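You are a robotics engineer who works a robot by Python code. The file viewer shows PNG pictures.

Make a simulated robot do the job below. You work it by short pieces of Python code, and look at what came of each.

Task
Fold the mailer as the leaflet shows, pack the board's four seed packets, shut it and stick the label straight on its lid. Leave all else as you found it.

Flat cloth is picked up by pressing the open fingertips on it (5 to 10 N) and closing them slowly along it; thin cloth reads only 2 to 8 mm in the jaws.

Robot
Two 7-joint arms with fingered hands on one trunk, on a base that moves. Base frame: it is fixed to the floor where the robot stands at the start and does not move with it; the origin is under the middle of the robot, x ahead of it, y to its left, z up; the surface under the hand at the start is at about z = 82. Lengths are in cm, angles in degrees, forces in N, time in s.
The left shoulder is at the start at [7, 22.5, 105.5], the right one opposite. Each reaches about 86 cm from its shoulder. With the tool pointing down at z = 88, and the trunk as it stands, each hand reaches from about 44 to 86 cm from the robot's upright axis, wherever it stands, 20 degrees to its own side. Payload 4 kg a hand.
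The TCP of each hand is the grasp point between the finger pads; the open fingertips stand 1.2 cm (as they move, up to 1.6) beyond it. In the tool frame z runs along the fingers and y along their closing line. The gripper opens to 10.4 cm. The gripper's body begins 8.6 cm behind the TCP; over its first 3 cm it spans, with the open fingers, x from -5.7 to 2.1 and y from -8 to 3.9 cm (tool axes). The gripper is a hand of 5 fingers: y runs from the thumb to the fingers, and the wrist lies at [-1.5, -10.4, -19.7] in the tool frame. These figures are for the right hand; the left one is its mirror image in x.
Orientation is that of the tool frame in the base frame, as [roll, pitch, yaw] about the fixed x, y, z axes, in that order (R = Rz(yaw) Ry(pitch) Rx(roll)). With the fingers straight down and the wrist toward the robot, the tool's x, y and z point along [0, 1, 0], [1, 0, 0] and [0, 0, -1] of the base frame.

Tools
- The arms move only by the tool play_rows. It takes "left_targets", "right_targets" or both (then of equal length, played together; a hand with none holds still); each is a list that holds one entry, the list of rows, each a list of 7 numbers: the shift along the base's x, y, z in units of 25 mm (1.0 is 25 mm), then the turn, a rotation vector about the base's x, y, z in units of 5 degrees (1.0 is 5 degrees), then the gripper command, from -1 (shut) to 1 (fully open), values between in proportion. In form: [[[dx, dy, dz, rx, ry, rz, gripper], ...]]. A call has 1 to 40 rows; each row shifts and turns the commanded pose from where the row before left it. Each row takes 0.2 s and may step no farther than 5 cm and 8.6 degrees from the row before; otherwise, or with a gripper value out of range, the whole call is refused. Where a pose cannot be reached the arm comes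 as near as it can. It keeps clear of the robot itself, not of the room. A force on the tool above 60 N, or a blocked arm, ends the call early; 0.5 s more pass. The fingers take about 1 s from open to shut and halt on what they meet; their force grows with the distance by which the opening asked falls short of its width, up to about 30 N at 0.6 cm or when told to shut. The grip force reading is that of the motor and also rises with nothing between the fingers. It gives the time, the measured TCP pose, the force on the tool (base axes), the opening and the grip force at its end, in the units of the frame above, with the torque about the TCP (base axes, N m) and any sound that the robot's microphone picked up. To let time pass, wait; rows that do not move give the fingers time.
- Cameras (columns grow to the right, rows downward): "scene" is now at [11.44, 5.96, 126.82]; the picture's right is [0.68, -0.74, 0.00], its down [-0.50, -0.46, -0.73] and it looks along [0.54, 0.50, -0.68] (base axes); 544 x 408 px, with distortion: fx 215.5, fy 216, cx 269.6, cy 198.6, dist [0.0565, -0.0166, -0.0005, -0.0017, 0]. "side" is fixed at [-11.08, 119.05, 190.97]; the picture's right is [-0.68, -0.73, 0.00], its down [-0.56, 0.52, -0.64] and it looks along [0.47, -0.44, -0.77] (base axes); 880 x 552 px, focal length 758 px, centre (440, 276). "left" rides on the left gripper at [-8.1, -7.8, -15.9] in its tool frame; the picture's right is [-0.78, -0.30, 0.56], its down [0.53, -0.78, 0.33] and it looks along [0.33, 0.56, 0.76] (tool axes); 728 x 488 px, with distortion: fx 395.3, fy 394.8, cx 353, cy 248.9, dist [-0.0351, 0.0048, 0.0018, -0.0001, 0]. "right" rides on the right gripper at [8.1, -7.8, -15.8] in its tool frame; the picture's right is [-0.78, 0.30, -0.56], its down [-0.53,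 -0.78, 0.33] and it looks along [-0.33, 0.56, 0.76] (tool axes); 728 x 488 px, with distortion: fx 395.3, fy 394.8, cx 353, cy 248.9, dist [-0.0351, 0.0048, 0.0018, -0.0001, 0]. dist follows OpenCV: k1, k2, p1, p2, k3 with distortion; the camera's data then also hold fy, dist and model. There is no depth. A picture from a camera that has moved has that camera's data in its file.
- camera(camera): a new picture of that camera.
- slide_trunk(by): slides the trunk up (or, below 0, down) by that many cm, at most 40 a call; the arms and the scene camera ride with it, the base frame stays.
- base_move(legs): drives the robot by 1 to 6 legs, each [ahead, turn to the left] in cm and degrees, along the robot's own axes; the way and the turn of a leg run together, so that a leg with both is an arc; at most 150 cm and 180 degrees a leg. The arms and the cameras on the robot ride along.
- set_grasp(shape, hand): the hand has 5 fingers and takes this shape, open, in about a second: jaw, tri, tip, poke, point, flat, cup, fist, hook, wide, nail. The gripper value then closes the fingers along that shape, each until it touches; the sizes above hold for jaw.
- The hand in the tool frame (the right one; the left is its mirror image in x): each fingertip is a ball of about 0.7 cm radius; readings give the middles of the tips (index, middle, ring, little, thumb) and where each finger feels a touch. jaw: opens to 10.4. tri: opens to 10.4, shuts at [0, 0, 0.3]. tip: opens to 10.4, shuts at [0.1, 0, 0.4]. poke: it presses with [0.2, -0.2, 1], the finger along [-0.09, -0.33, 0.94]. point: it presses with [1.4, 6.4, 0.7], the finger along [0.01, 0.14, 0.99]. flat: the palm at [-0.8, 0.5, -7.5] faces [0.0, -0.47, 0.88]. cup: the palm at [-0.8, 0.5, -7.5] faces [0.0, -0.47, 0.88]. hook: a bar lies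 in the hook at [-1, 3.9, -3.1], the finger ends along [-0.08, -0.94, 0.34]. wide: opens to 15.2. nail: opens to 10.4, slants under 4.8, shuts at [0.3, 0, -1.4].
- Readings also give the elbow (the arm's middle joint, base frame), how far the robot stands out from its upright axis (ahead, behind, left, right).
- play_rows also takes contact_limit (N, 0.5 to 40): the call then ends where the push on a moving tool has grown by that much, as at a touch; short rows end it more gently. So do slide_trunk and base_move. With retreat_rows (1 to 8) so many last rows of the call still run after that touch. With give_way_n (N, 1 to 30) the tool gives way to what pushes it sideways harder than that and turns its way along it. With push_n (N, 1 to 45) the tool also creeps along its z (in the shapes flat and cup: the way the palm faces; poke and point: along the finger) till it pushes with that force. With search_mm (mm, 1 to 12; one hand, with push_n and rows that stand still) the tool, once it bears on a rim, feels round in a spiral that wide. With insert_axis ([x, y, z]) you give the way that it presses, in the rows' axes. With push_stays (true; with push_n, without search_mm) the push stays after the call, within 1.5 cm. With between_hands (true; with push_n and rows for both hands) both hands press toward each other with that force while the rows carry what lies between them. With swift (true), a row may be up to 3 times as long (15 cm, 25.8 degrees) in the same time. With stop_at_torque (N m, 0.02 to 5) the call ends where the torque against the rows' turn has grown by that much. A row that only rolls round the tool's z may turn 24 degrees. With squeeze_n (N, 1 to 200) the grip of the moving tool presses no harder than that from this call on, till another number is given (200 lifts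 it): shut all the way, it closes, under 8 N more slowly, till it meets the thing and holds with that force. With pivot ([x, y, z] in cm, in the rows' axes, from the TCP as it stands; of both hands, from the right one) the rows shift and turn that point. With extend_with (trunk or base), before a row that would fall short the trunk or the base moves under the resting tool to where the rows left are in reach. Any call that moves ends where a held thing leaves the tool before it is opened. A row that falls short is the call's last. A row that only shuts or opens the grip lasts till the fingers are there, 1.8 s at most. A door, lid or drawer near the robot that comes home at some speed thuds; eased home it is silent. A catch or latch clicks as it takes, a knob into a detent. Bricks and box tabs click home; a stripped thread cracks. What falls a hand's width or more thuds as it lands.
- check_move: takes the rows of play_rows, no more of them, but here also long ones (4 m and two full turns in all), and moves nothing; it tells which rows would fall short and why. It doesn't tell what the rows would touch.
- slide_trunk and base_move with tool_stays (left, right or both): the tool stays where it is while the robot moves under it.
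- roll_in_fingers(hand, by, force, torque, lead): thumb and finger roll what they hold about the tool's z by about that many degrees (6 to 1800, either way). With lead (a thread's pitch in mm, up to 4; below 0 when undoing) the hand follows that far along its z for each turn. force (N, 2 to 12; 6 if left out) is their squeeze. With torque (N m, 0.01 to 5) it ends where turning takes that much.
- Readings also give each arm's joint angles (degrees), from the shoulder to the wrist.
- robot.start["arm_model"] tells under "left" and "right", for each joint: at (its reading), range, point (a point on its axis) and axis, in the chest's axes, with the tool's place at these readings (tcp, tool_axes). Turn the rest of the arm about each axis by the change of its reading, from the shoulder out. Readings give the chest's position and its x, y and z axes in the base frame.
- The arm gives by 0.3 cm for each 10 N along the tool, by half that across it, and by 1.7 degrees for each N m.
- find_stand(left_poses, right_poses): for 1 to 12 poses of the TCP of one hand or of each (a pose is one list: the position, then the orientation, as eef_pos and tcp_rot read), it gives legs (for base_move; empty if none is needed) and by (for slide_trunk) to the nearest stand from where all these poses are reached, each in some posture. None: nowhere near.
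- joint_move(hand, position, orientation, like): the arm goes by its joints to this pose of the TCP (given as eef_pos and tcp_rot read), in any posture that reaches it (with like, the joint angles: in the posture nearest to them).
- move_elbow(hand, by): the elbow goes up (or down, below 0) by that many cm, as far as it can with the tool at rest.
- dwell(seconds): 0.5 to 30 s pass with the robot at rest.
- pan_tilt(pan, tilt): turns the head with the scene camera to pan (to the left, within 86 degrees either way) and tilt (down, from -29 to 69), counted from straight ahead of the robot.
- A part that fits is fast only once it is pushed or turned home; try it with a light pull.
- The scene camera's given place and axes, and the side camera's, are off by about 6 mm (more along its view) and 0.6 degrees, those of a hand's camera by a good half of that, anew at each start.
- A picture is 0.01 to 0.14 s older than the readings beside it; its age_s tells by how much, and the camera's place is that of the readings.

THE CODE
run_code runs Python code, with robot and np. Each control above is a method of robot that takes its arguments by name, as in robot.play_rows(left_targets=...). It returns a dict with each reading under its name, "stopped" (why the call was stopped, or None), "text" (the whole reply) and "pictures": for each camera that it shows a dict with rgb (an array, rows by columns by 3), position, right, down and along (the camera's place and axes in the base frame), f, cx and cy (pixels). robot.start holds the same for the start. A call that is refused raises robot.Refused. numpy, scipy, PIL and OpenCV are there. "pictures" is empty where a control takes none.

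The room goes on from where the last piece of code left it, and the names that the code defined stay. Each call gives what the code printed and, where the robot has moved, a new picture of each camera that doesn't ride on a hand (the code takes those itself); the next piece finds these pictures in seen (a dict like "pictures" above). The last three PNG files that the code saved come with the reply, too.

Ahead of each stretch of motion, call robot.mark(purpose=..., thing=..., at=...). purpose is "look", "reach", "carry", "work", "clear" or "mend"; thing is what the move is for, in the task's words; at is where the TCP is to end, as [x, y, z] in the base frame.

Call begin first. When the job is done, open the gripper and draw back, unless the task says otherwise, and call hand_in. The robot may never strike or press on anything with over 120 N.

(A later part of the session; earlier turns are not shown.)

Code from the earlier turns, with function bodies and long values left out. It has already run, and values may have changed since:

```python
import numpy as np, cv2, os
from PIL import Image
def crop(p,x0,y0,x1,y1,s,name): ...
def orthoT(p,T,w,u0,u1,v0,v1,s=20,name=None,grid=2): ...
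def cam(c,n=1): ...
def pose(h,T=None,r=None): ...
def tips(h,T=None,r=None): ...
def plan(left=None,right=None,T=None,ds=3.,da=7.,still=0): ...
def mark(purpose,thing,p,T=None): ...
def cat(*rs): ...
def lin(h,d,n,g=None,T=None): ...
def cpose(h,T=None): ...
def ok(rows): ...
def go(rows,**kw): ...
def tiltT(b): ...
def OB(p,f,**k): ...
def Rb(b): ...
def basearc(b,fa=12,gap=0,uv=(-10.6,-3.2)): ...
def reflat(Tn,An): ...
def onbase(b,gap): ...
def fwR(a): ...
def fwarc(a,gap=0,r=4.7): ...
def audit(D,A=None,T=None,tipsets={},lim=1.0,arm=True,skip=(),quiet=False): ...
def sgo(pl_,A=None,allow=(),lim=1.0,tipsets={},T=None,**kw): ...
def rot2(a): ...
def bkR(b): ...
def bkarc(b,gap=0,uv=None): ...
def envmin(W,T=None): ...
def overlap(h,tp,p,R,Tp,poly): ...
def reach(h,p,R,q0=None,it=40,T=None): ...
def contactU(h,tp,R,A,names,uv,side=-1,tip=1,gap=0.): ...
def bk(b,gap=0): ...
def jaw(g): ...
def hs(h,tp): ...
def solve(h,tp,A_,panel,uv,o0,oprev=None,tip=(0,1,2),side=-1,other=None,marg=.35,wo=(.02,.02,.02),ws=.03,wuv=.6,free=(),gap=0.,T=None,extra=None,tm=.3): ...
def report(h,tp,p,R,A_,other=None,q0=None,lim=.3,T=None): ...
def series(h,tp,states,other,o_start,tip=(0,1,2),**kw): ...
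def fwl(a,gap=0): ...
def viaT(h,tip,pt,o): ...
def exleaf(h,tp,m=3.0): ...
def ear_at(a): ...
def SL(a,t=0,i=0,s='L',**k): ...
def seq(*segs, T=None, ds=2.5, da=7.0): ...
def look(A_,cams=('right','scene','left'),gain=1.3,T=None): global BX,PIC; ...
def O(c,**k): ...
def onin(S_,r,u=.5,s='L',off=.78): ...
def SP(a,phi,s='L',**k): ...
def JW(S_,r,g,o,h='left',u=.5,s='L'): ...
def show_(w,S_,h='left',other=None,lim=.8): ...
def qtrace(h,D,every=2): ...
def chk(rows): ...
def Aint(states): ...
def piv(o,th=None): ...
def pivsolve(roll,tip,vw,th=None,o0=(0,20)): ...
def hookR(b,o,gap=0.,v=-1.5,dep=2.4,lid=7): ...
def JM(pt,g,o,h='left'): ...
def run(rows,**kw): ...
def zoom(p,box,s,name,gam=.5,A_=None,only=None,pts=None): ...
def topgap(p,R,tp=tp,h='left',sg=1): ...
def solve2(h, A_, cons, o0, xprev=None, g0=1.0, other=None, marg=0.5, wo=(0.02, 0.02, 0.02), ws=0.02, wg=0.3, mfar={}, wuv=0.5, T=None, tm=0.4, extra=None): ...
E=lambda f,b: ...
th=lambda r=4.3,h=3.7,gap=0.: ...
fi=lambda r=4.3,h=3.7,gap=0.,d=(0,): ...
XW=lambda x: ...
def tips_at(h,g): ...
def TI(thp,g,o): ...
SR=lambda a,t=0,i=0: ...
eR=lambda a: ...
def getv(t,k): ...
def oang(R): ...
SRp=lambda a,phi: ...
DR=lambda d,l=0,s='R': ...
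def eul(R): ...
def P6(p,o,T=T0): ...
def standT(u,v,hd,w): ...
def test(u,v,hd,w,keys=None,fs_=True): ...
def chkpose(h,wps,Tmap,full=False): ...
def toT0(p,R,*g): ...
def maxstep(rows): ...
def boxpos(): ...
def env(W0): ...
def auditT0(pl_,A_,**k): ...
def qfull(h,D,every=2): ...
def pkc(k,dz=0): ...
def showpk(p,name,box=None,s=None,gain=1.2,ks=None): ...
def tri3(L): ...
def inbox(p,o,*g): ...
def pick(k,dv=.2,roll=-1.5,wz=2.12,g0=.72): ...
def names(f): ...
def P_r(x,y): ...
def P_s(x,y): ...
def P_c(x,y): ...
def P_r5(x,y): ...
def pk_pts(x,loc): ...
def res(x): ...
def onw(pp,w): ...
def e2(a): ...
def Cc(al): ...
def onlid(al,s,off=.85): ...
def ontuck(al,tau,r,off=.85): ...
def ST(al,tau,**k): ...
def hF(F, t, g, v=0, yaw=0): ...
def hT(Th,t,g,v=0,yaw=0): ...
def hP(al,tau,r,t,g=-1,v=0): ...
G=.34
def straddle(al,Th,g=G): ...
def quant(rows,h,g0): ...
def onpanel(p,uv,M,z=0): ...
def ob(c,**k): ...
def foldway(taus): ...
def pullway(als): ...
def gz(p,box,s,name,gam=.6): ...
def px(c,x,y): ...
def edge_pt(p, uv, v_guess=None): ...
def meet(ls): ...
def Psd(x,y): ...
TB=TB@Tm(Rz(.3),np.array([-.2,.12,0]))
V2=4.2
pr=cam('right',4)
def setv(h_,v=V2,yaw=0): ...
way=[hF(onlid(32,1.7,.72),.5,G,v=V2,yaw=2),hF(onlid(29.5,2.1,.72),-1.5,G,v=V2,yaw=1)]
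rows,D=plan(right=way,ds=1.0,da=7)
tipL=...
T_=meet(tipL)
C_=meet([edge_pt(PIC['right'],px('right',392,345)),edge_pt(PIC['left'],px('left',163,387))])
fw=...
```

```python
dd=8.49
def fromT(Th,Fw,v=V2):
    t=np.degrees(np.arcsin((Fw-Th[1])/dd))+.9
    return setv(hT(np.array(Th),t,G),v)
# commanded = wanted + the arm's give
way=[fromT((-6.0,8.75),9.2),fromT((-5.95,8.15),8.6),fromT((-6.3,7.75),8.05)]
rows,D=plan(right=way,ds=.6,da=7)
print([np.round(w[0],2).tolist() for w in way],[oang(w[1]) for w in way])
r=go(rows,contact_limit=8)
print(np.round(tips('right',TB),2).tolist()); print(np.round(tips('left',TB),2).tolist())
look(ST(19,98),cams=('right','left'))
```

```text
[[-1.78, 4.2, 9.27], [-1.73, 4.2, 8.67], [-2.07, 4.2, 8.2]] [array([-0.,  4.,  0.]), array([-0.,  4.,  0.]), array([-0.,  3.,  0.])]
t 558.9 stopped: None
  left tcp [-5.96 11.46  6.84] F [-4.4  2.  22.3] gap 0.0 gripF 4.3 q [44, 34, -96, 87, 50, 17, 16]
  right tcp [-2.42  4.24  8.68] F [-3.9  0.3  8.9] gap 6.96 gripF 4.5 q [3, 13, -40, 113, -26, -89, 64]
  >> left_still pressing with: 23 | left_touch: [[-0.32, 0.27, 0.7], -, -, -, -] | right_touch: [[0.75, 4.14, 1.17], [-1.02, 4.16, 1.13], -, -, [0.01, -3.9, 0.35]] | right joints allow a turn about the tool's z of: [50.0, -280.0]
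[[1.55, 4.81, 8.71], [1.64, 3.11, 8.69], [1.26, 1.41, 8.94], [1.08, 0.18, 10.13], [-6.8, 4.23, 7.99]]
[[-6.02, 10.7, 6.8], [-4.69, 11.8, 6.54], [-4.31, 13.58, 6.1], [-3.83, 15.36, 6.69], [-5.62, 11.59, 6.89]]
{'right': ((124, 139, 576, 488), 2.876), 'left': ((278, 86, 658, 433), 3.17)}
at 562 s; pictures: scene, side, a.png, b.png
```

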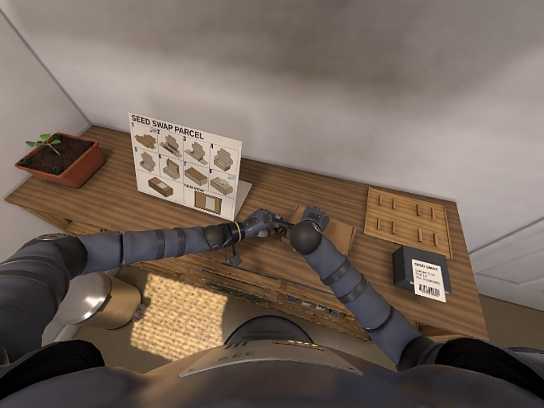

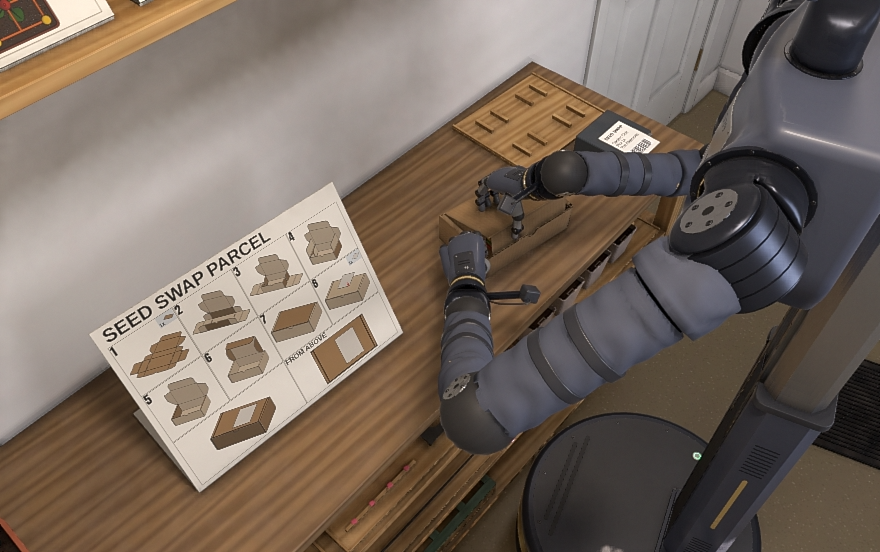

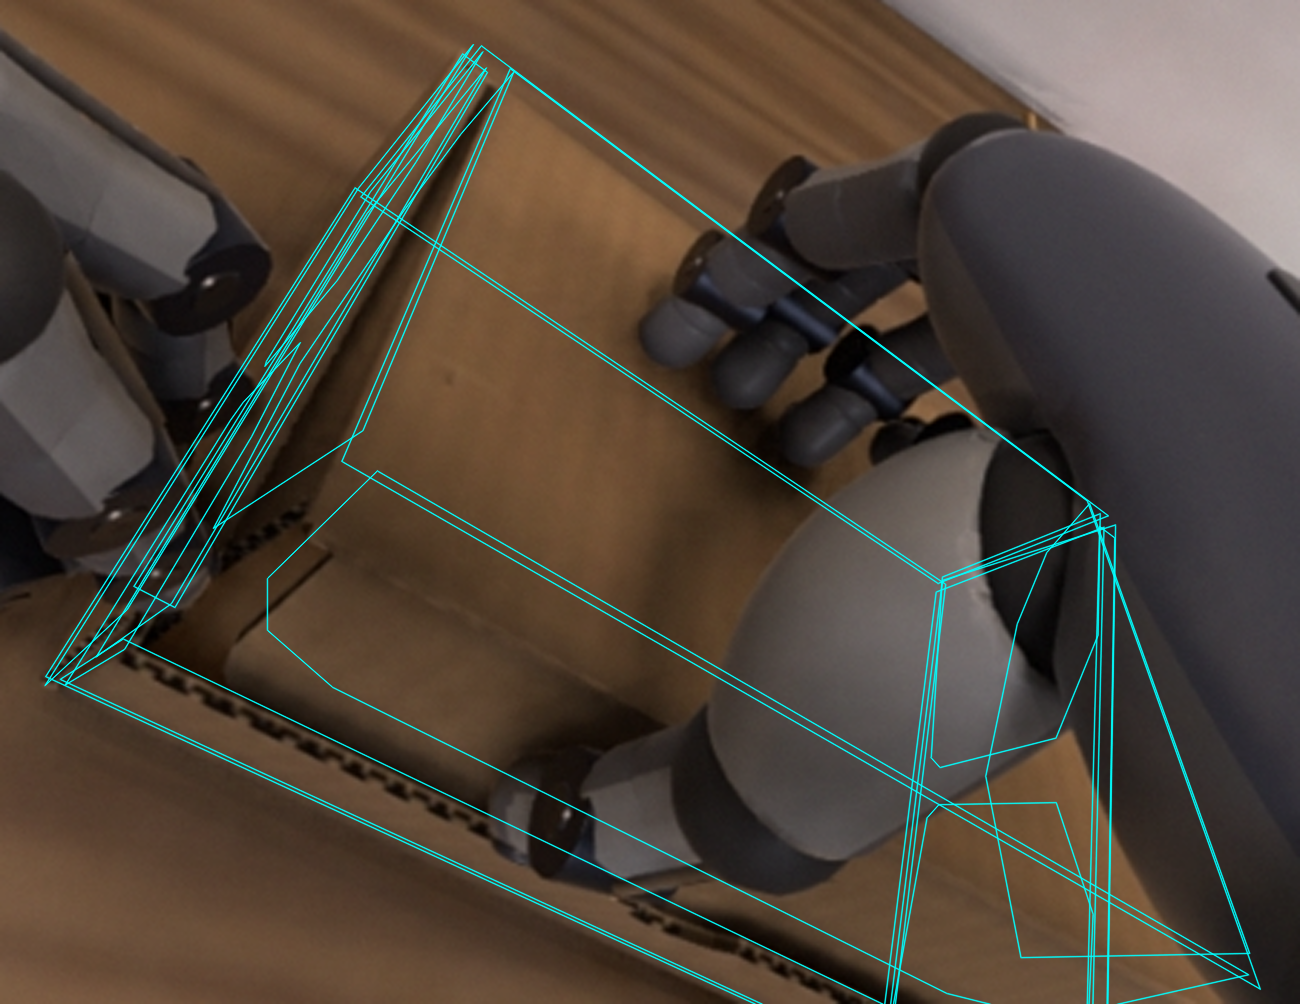

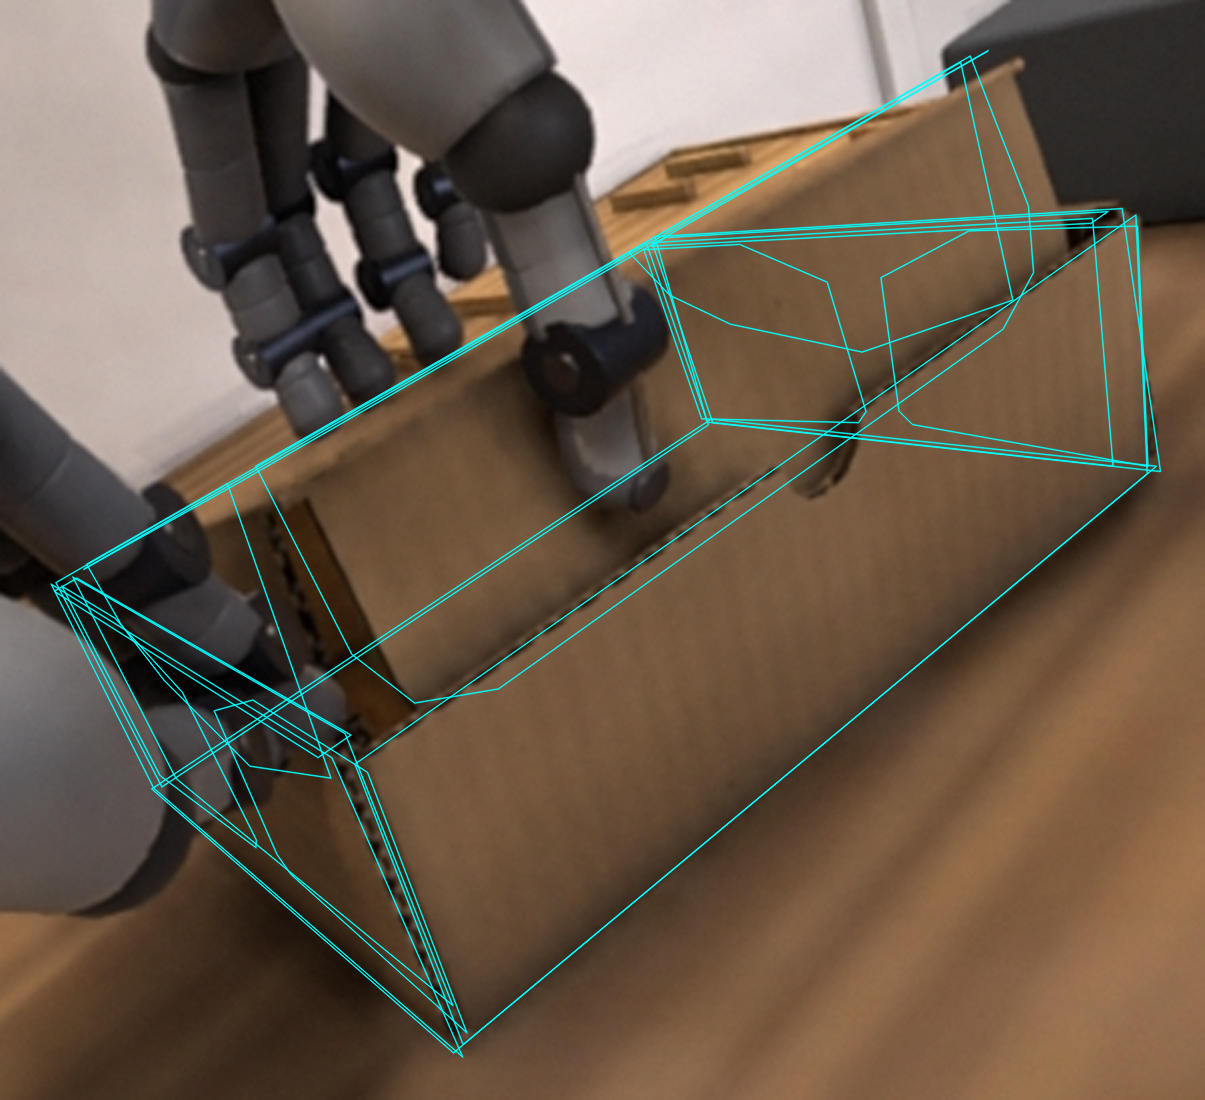

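```python
way=[hF((1.1,7.95),0.5,G,v=4.0),hF((-.4,7.65),-1,G,v=3.6),hF((-2.0,7.2),-2,G,v=3.2),hF((-3.0,6.75),-2,G,v=3.0)]
rows,D=plan(right=way,ds=.9,da=7)
rows=cat(rows,lin('right',(0,0,0),2))
print(chk(rows))
mark('work','mailer: press the lid home',way[-1][0])
r=go(rows,contact_limit=12)
print(np.round(tips('right',TB),2).tolist()); print(np.round(tips('left',TB),2).tolist())
look(ST(0,88),cams=('right','left'))
```

```text
every row is in reach
t 565.9 stopped: stopped in row 3 (right hand): the held thing left the tool; the commanded pose is now the measured one
  left tcp [-5.84 11.48  6.95] F [-5.   2.5 22.9] gap 0.0 gripF 5.4 q [44, 34, -96, 87, 50, 17, 16]
  right tcp [-3.6   3.69  8.55] F [0.3 0.2 0.1] gap 6.75 gripF 0.0 q [2, 14, -40, 114, -23, -91, 63]
  >> left_still pressing with: 23 | left_touch: [[-0.37, 0.28, 0.74], -, -, -, -] | right joints allow a turn about the tool's z of: [50.0, -280.0] | stopped in row 3 (right hand): the held thing left the tool; the commanded pose is now the measured one
[[0.58, 4.34, 8.27], [0.51, 2.65, 8.25], [0.63, 0.96, 8.73], [0.67, -0.44, 9.91], [-7.74, 3.62, 8.05]]
[[-5.91, 10.72, 6.91], [-4.57, 11.81, 6.64], [-4.19, 13.6, 6.21], [-3.7, 15.37, 6.8], [-5.5, 11.61, 7.0]]
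{'right': ((136, 118, 530, 488), 2.973), 'left': ((278, 136, 658, 434), 3.421)}
at 569 s; pictures: scene, side, a.png, b.png
```

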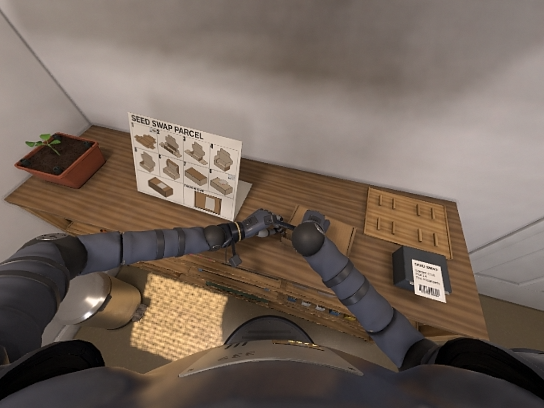

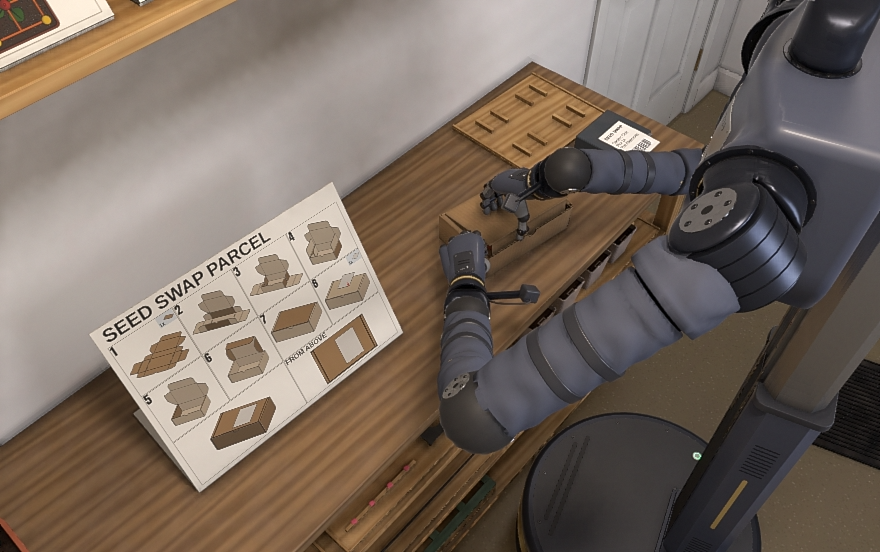

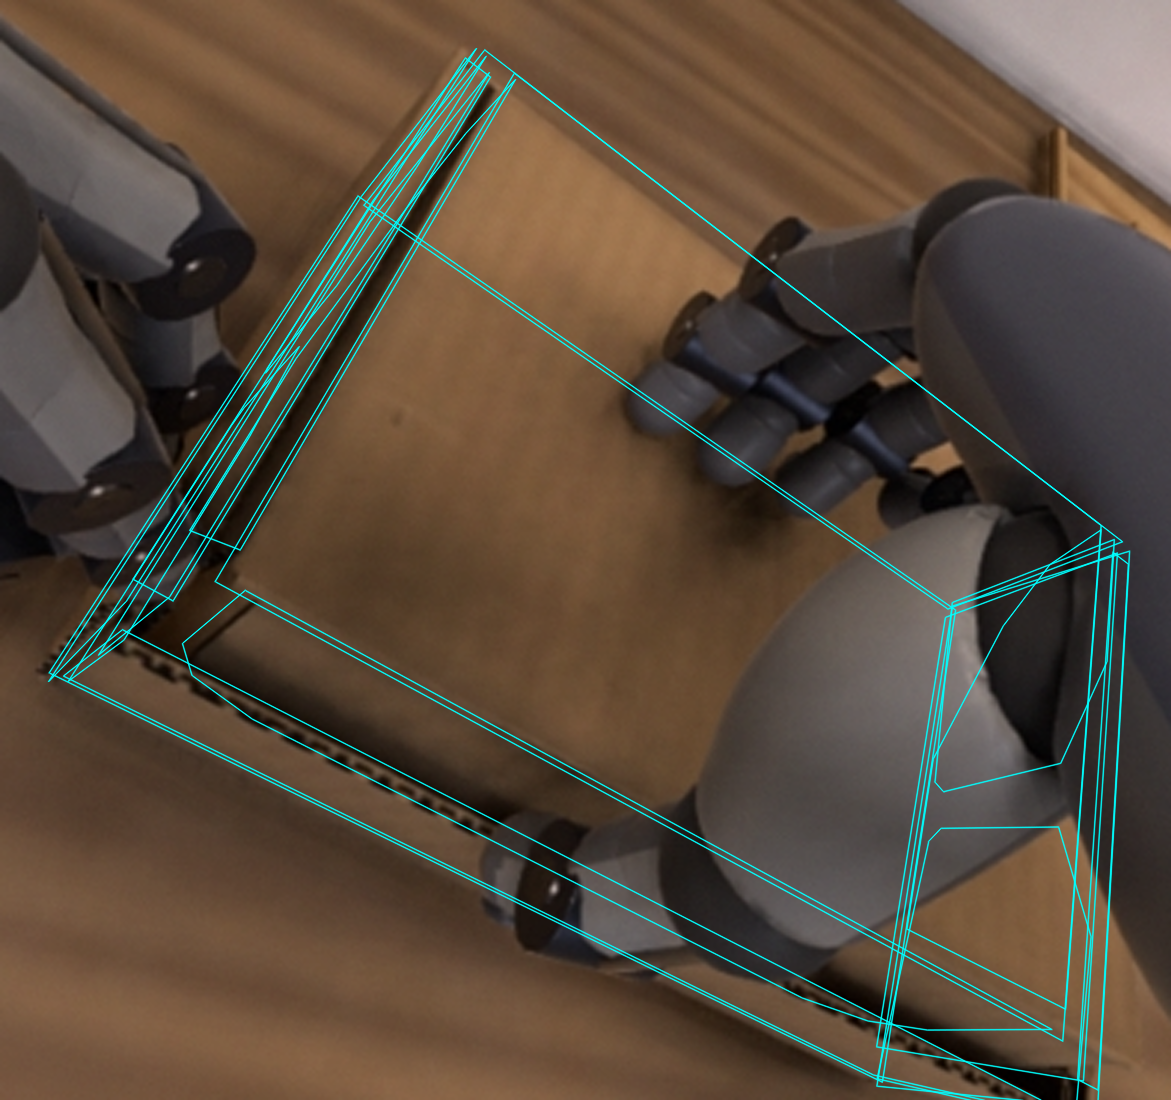

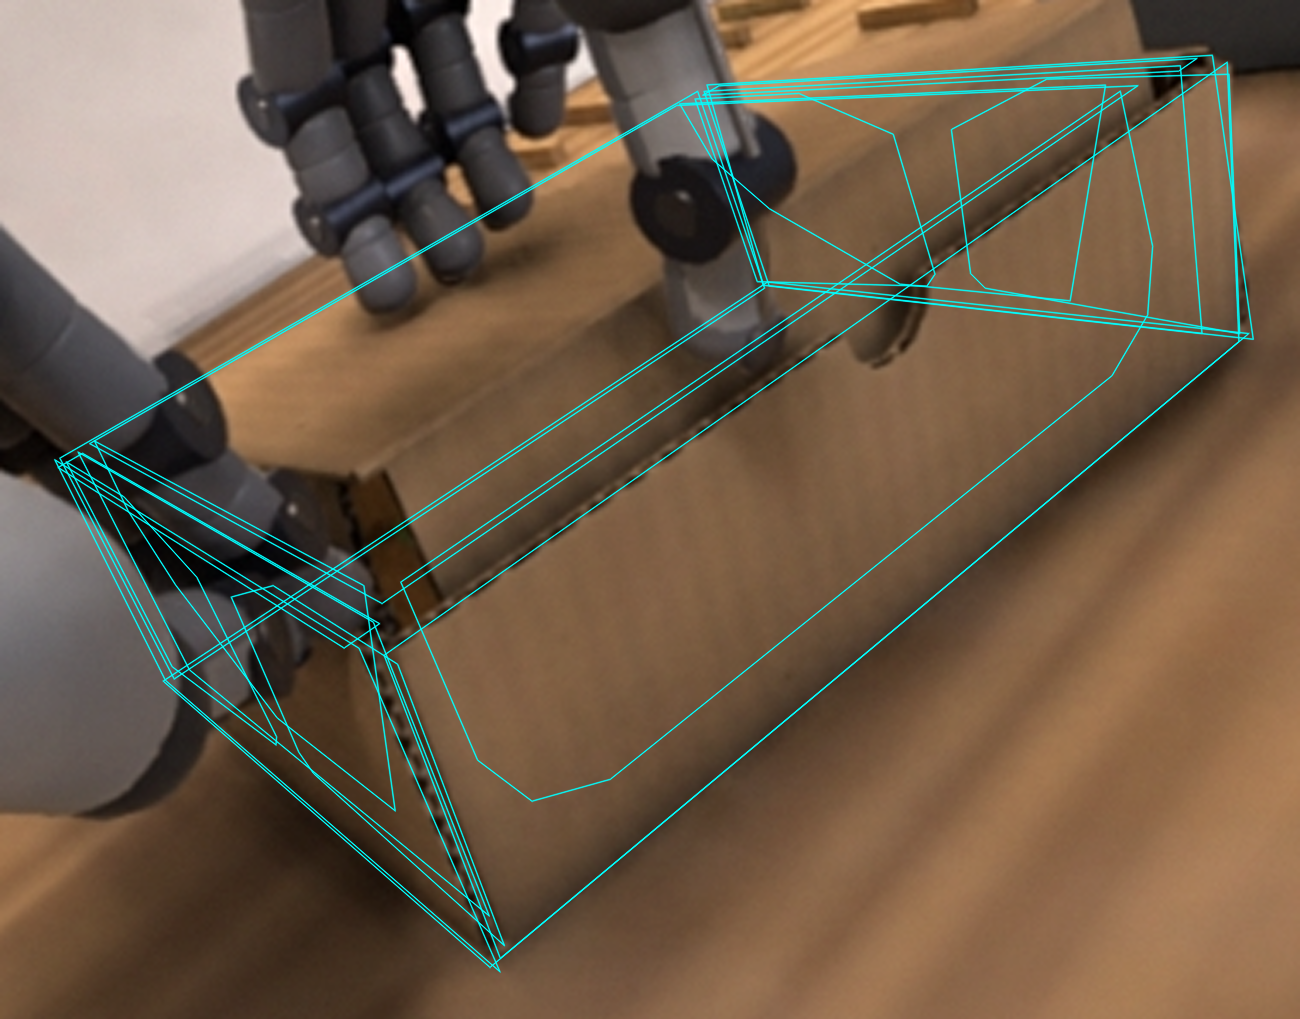

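```python
way=[hF((-1.2,8.15),-1,G,v=3.4),hF((-2.4,7.6),-2,G,v=3.2),hF((-2.8,6.6),-2,G,v=3.1)]
rows,D=plan(right=way,ds=.8,da=7)
rows=cat(rows,lin('right',(0,0,0),2))
r=go(rows,contact_limit=14)
print(np.round(tips('right',TB),2).tolist()); print(np.round(tips('left',TB),2).tolist())
look(ST(0,88,back=89),cams=('right','left'))
```

```text
t 574.0 stopped: None
  left tcp [-5.82 11.48  6.94] F [-4.6  2.4 23.2] gap 0.0 gripF 5.1 q [44, 34, -96, 87, 50, 17, 16]
  right tcp [-7.08  3.04  7.33] F [-0.3 -0.   5. ] gap 6.7 gripF 0.1 q [-1, 13, -40, 116, -24, -93, 64]
  >> left_mean force: [-4.48, 3.41, 22.55] | left_still pressing with: 23 | left_touch: [[-0.29, 0.31, 0.7], -, -, -, -] | right_mean force: [0.37, 0.05, 4.85] | right_touch: [[0.97, 4.62, 1.19], [-0.93, 4.02, 1.27], -, -, -] | right joints allow a turn about the tool's z of: [50.0, -280.0]
[[-2.92, 3.63, 6.76], [-3.02, 1.99, 6.92], [-2.89, 0.26, 7.25], [-2.8, -1.15, 8.43], [-11.24, 3.03, 7.11]]
[[-5.89, 10.71, 6.9], [-4.55, 11.8, 6.63], [-4.17, 13.59, 6.2], [-3.68, 15.36, 6.79], [-5.48, 11.6, 6.99]]
{'right': ((163, 58, 543, 442), 2.865), 'left': ((278, 136, 659, 434), 3.412)}
at 577 s; pictures: scene, side, a.png, b.png
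```

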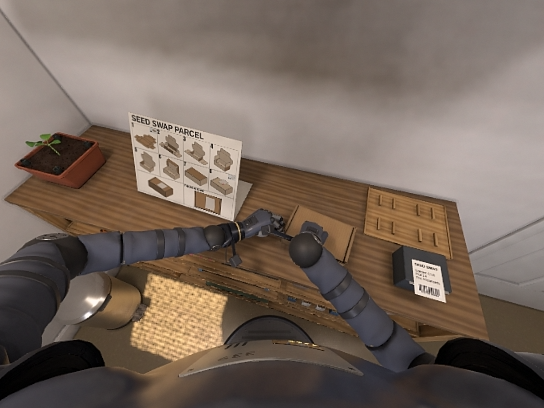

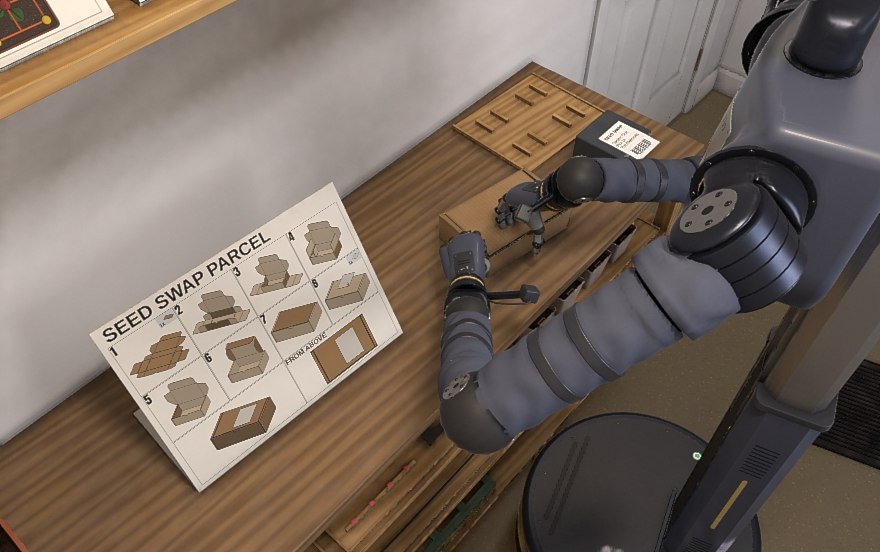

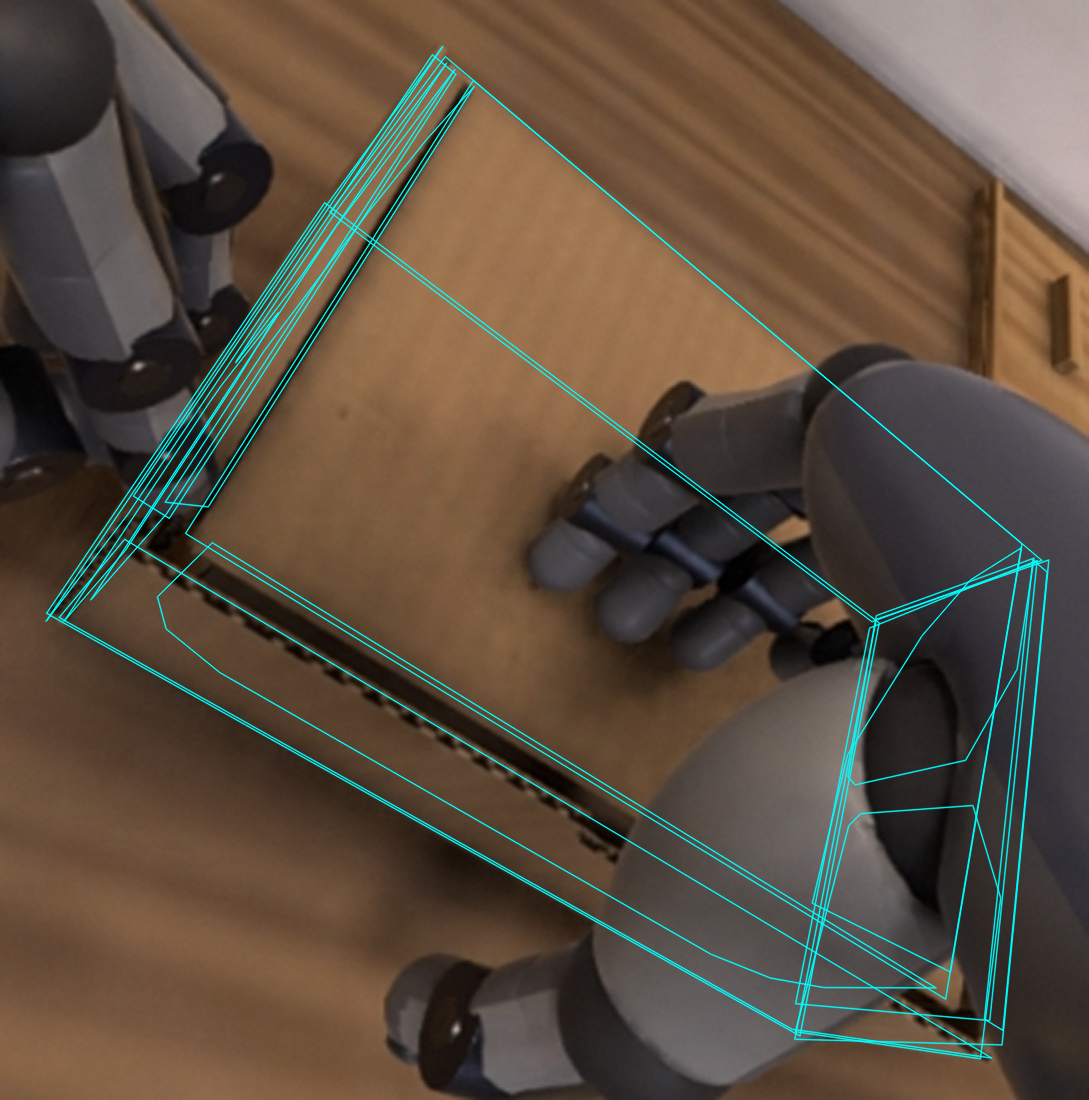

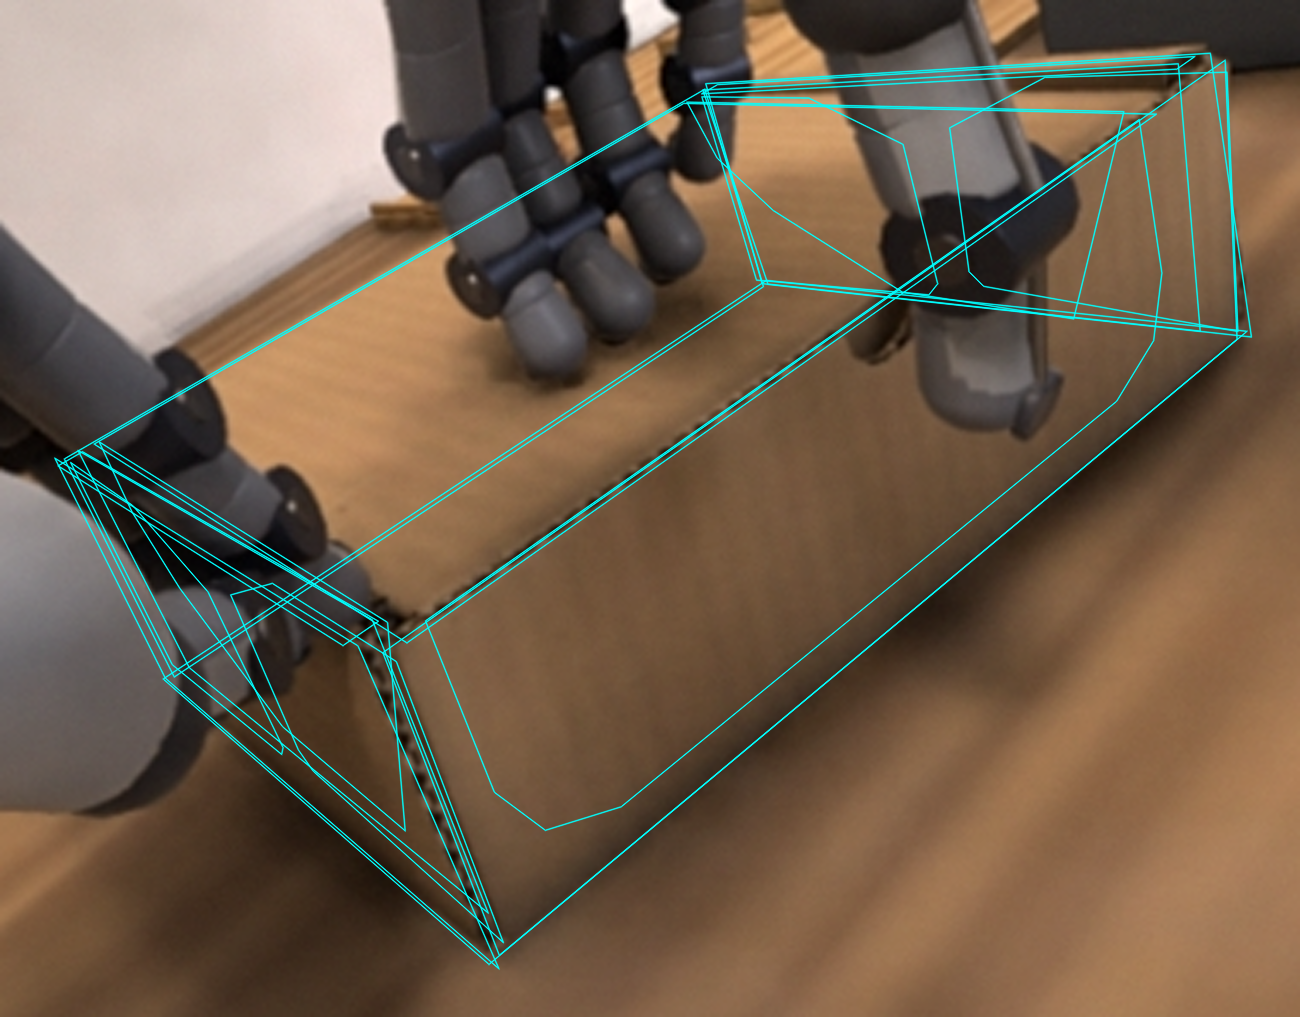

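```python
ps=cam('side',4); pc=cam('scene',4); pl_=cam('left',3)
crop(ps,265,235,400,400,7,'a.png')
crop(ps,560,100,680,200,9,'b.png')
crop(pc,380,235,470,315,11,'c.png')
```

```text
at 588 s; pictures: a.png, b.png, c.png
```

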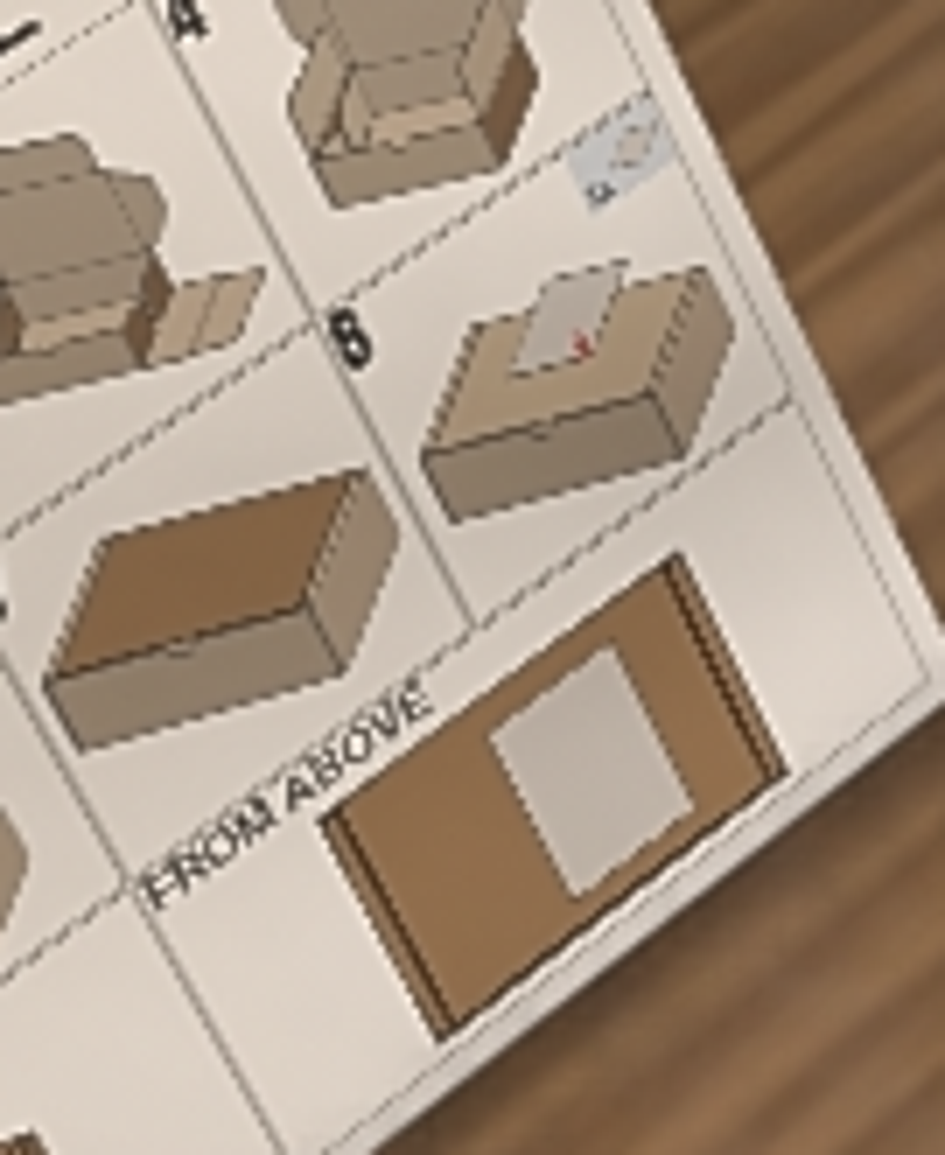

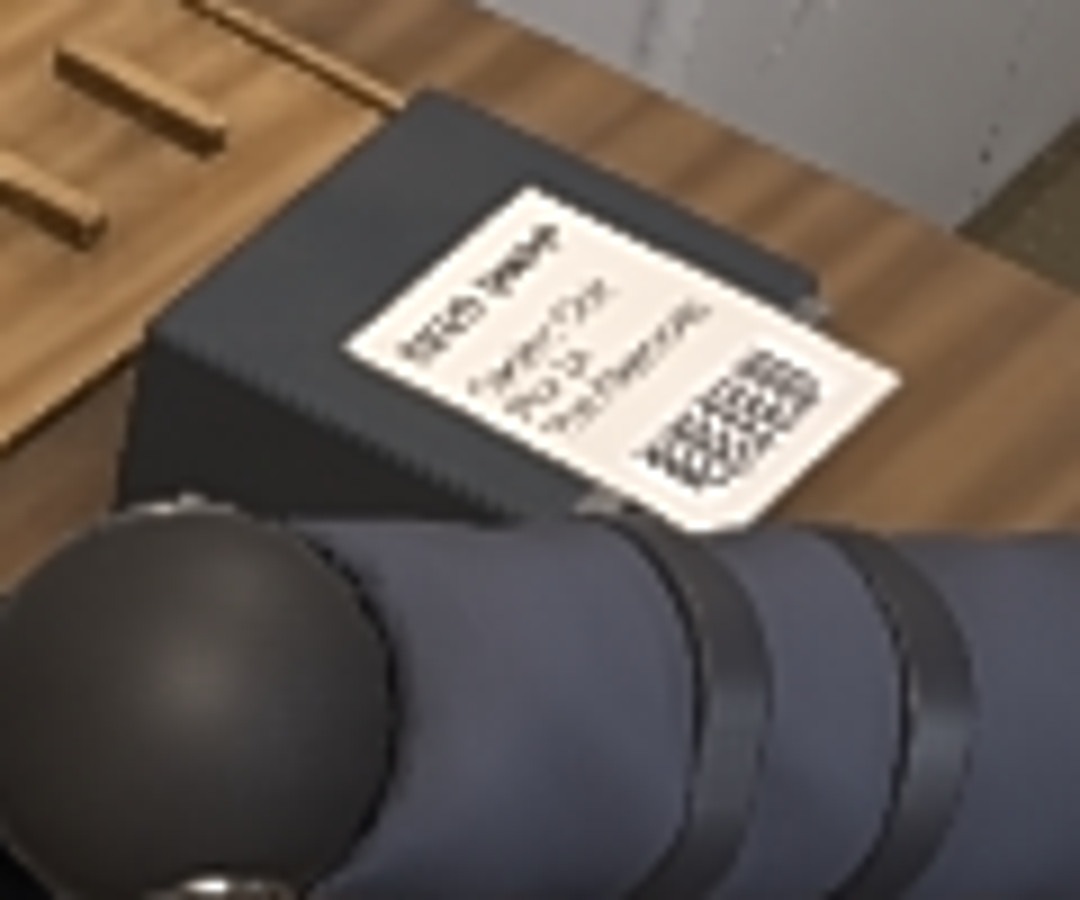

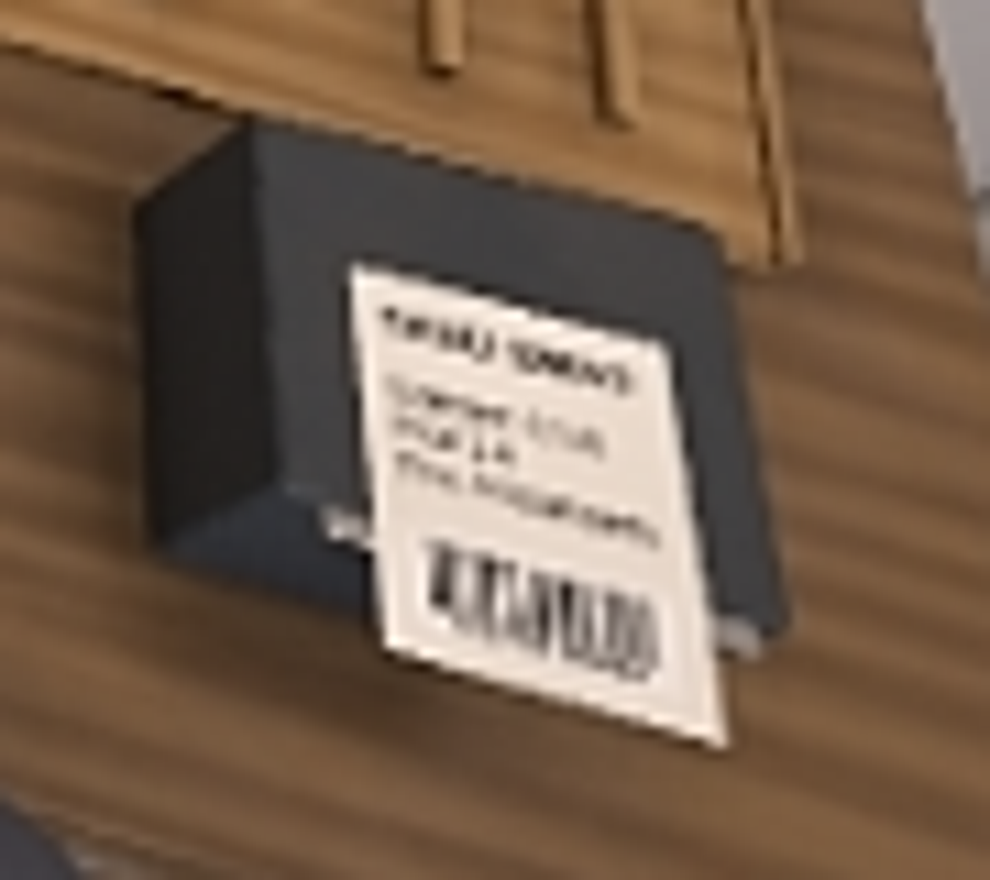

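```python
ps8=cam('side',8)
src=np.float32([(320,822),(678,552),(790,770),(443,1042)]); src=np.float32([(265+(x+.5)/7-.5,235+(y+.5)/7-.5) for x,y in src])
S=40; dst=np.float32([(2,2),(23.8,2),(23.8,15.9),(2,15.9)])*S
Hm=cv2.getPerspectiveTransform(src,dst)
im=cv2.warpPerspective(np.ascontiguousarray(ps8['rgb']).astype('uint8'),Hm,(26*S,18*S),flags=cv2.INTER_CUBIC)
Image.fromarray(im).save('a.png')
lab=np.float32([(265+(x+.5)/7-.5,235+(y+.5)/7-.5) for x,y in [(490,735),(612,645),(694,808),(575,898)]])
q=cv2.perspectiveTransform(lab[None],Hm)[0]/S-np.array([12.9,8.95]); print(np.round(q,2),q.mean(0))
crop(ps8,195,380,295,465,11,'b.png')
crop(pc,165,175,235,225,14,'c.png')
```

```text
[[-1.69 -5.12]
 [ 5.76 -5.01]
 [ 5.61  5.24]
 [-1.82  5.11]] [1.96331248 0.05423449]
at 594 s; pictures: a.png, b.png, c.png
```

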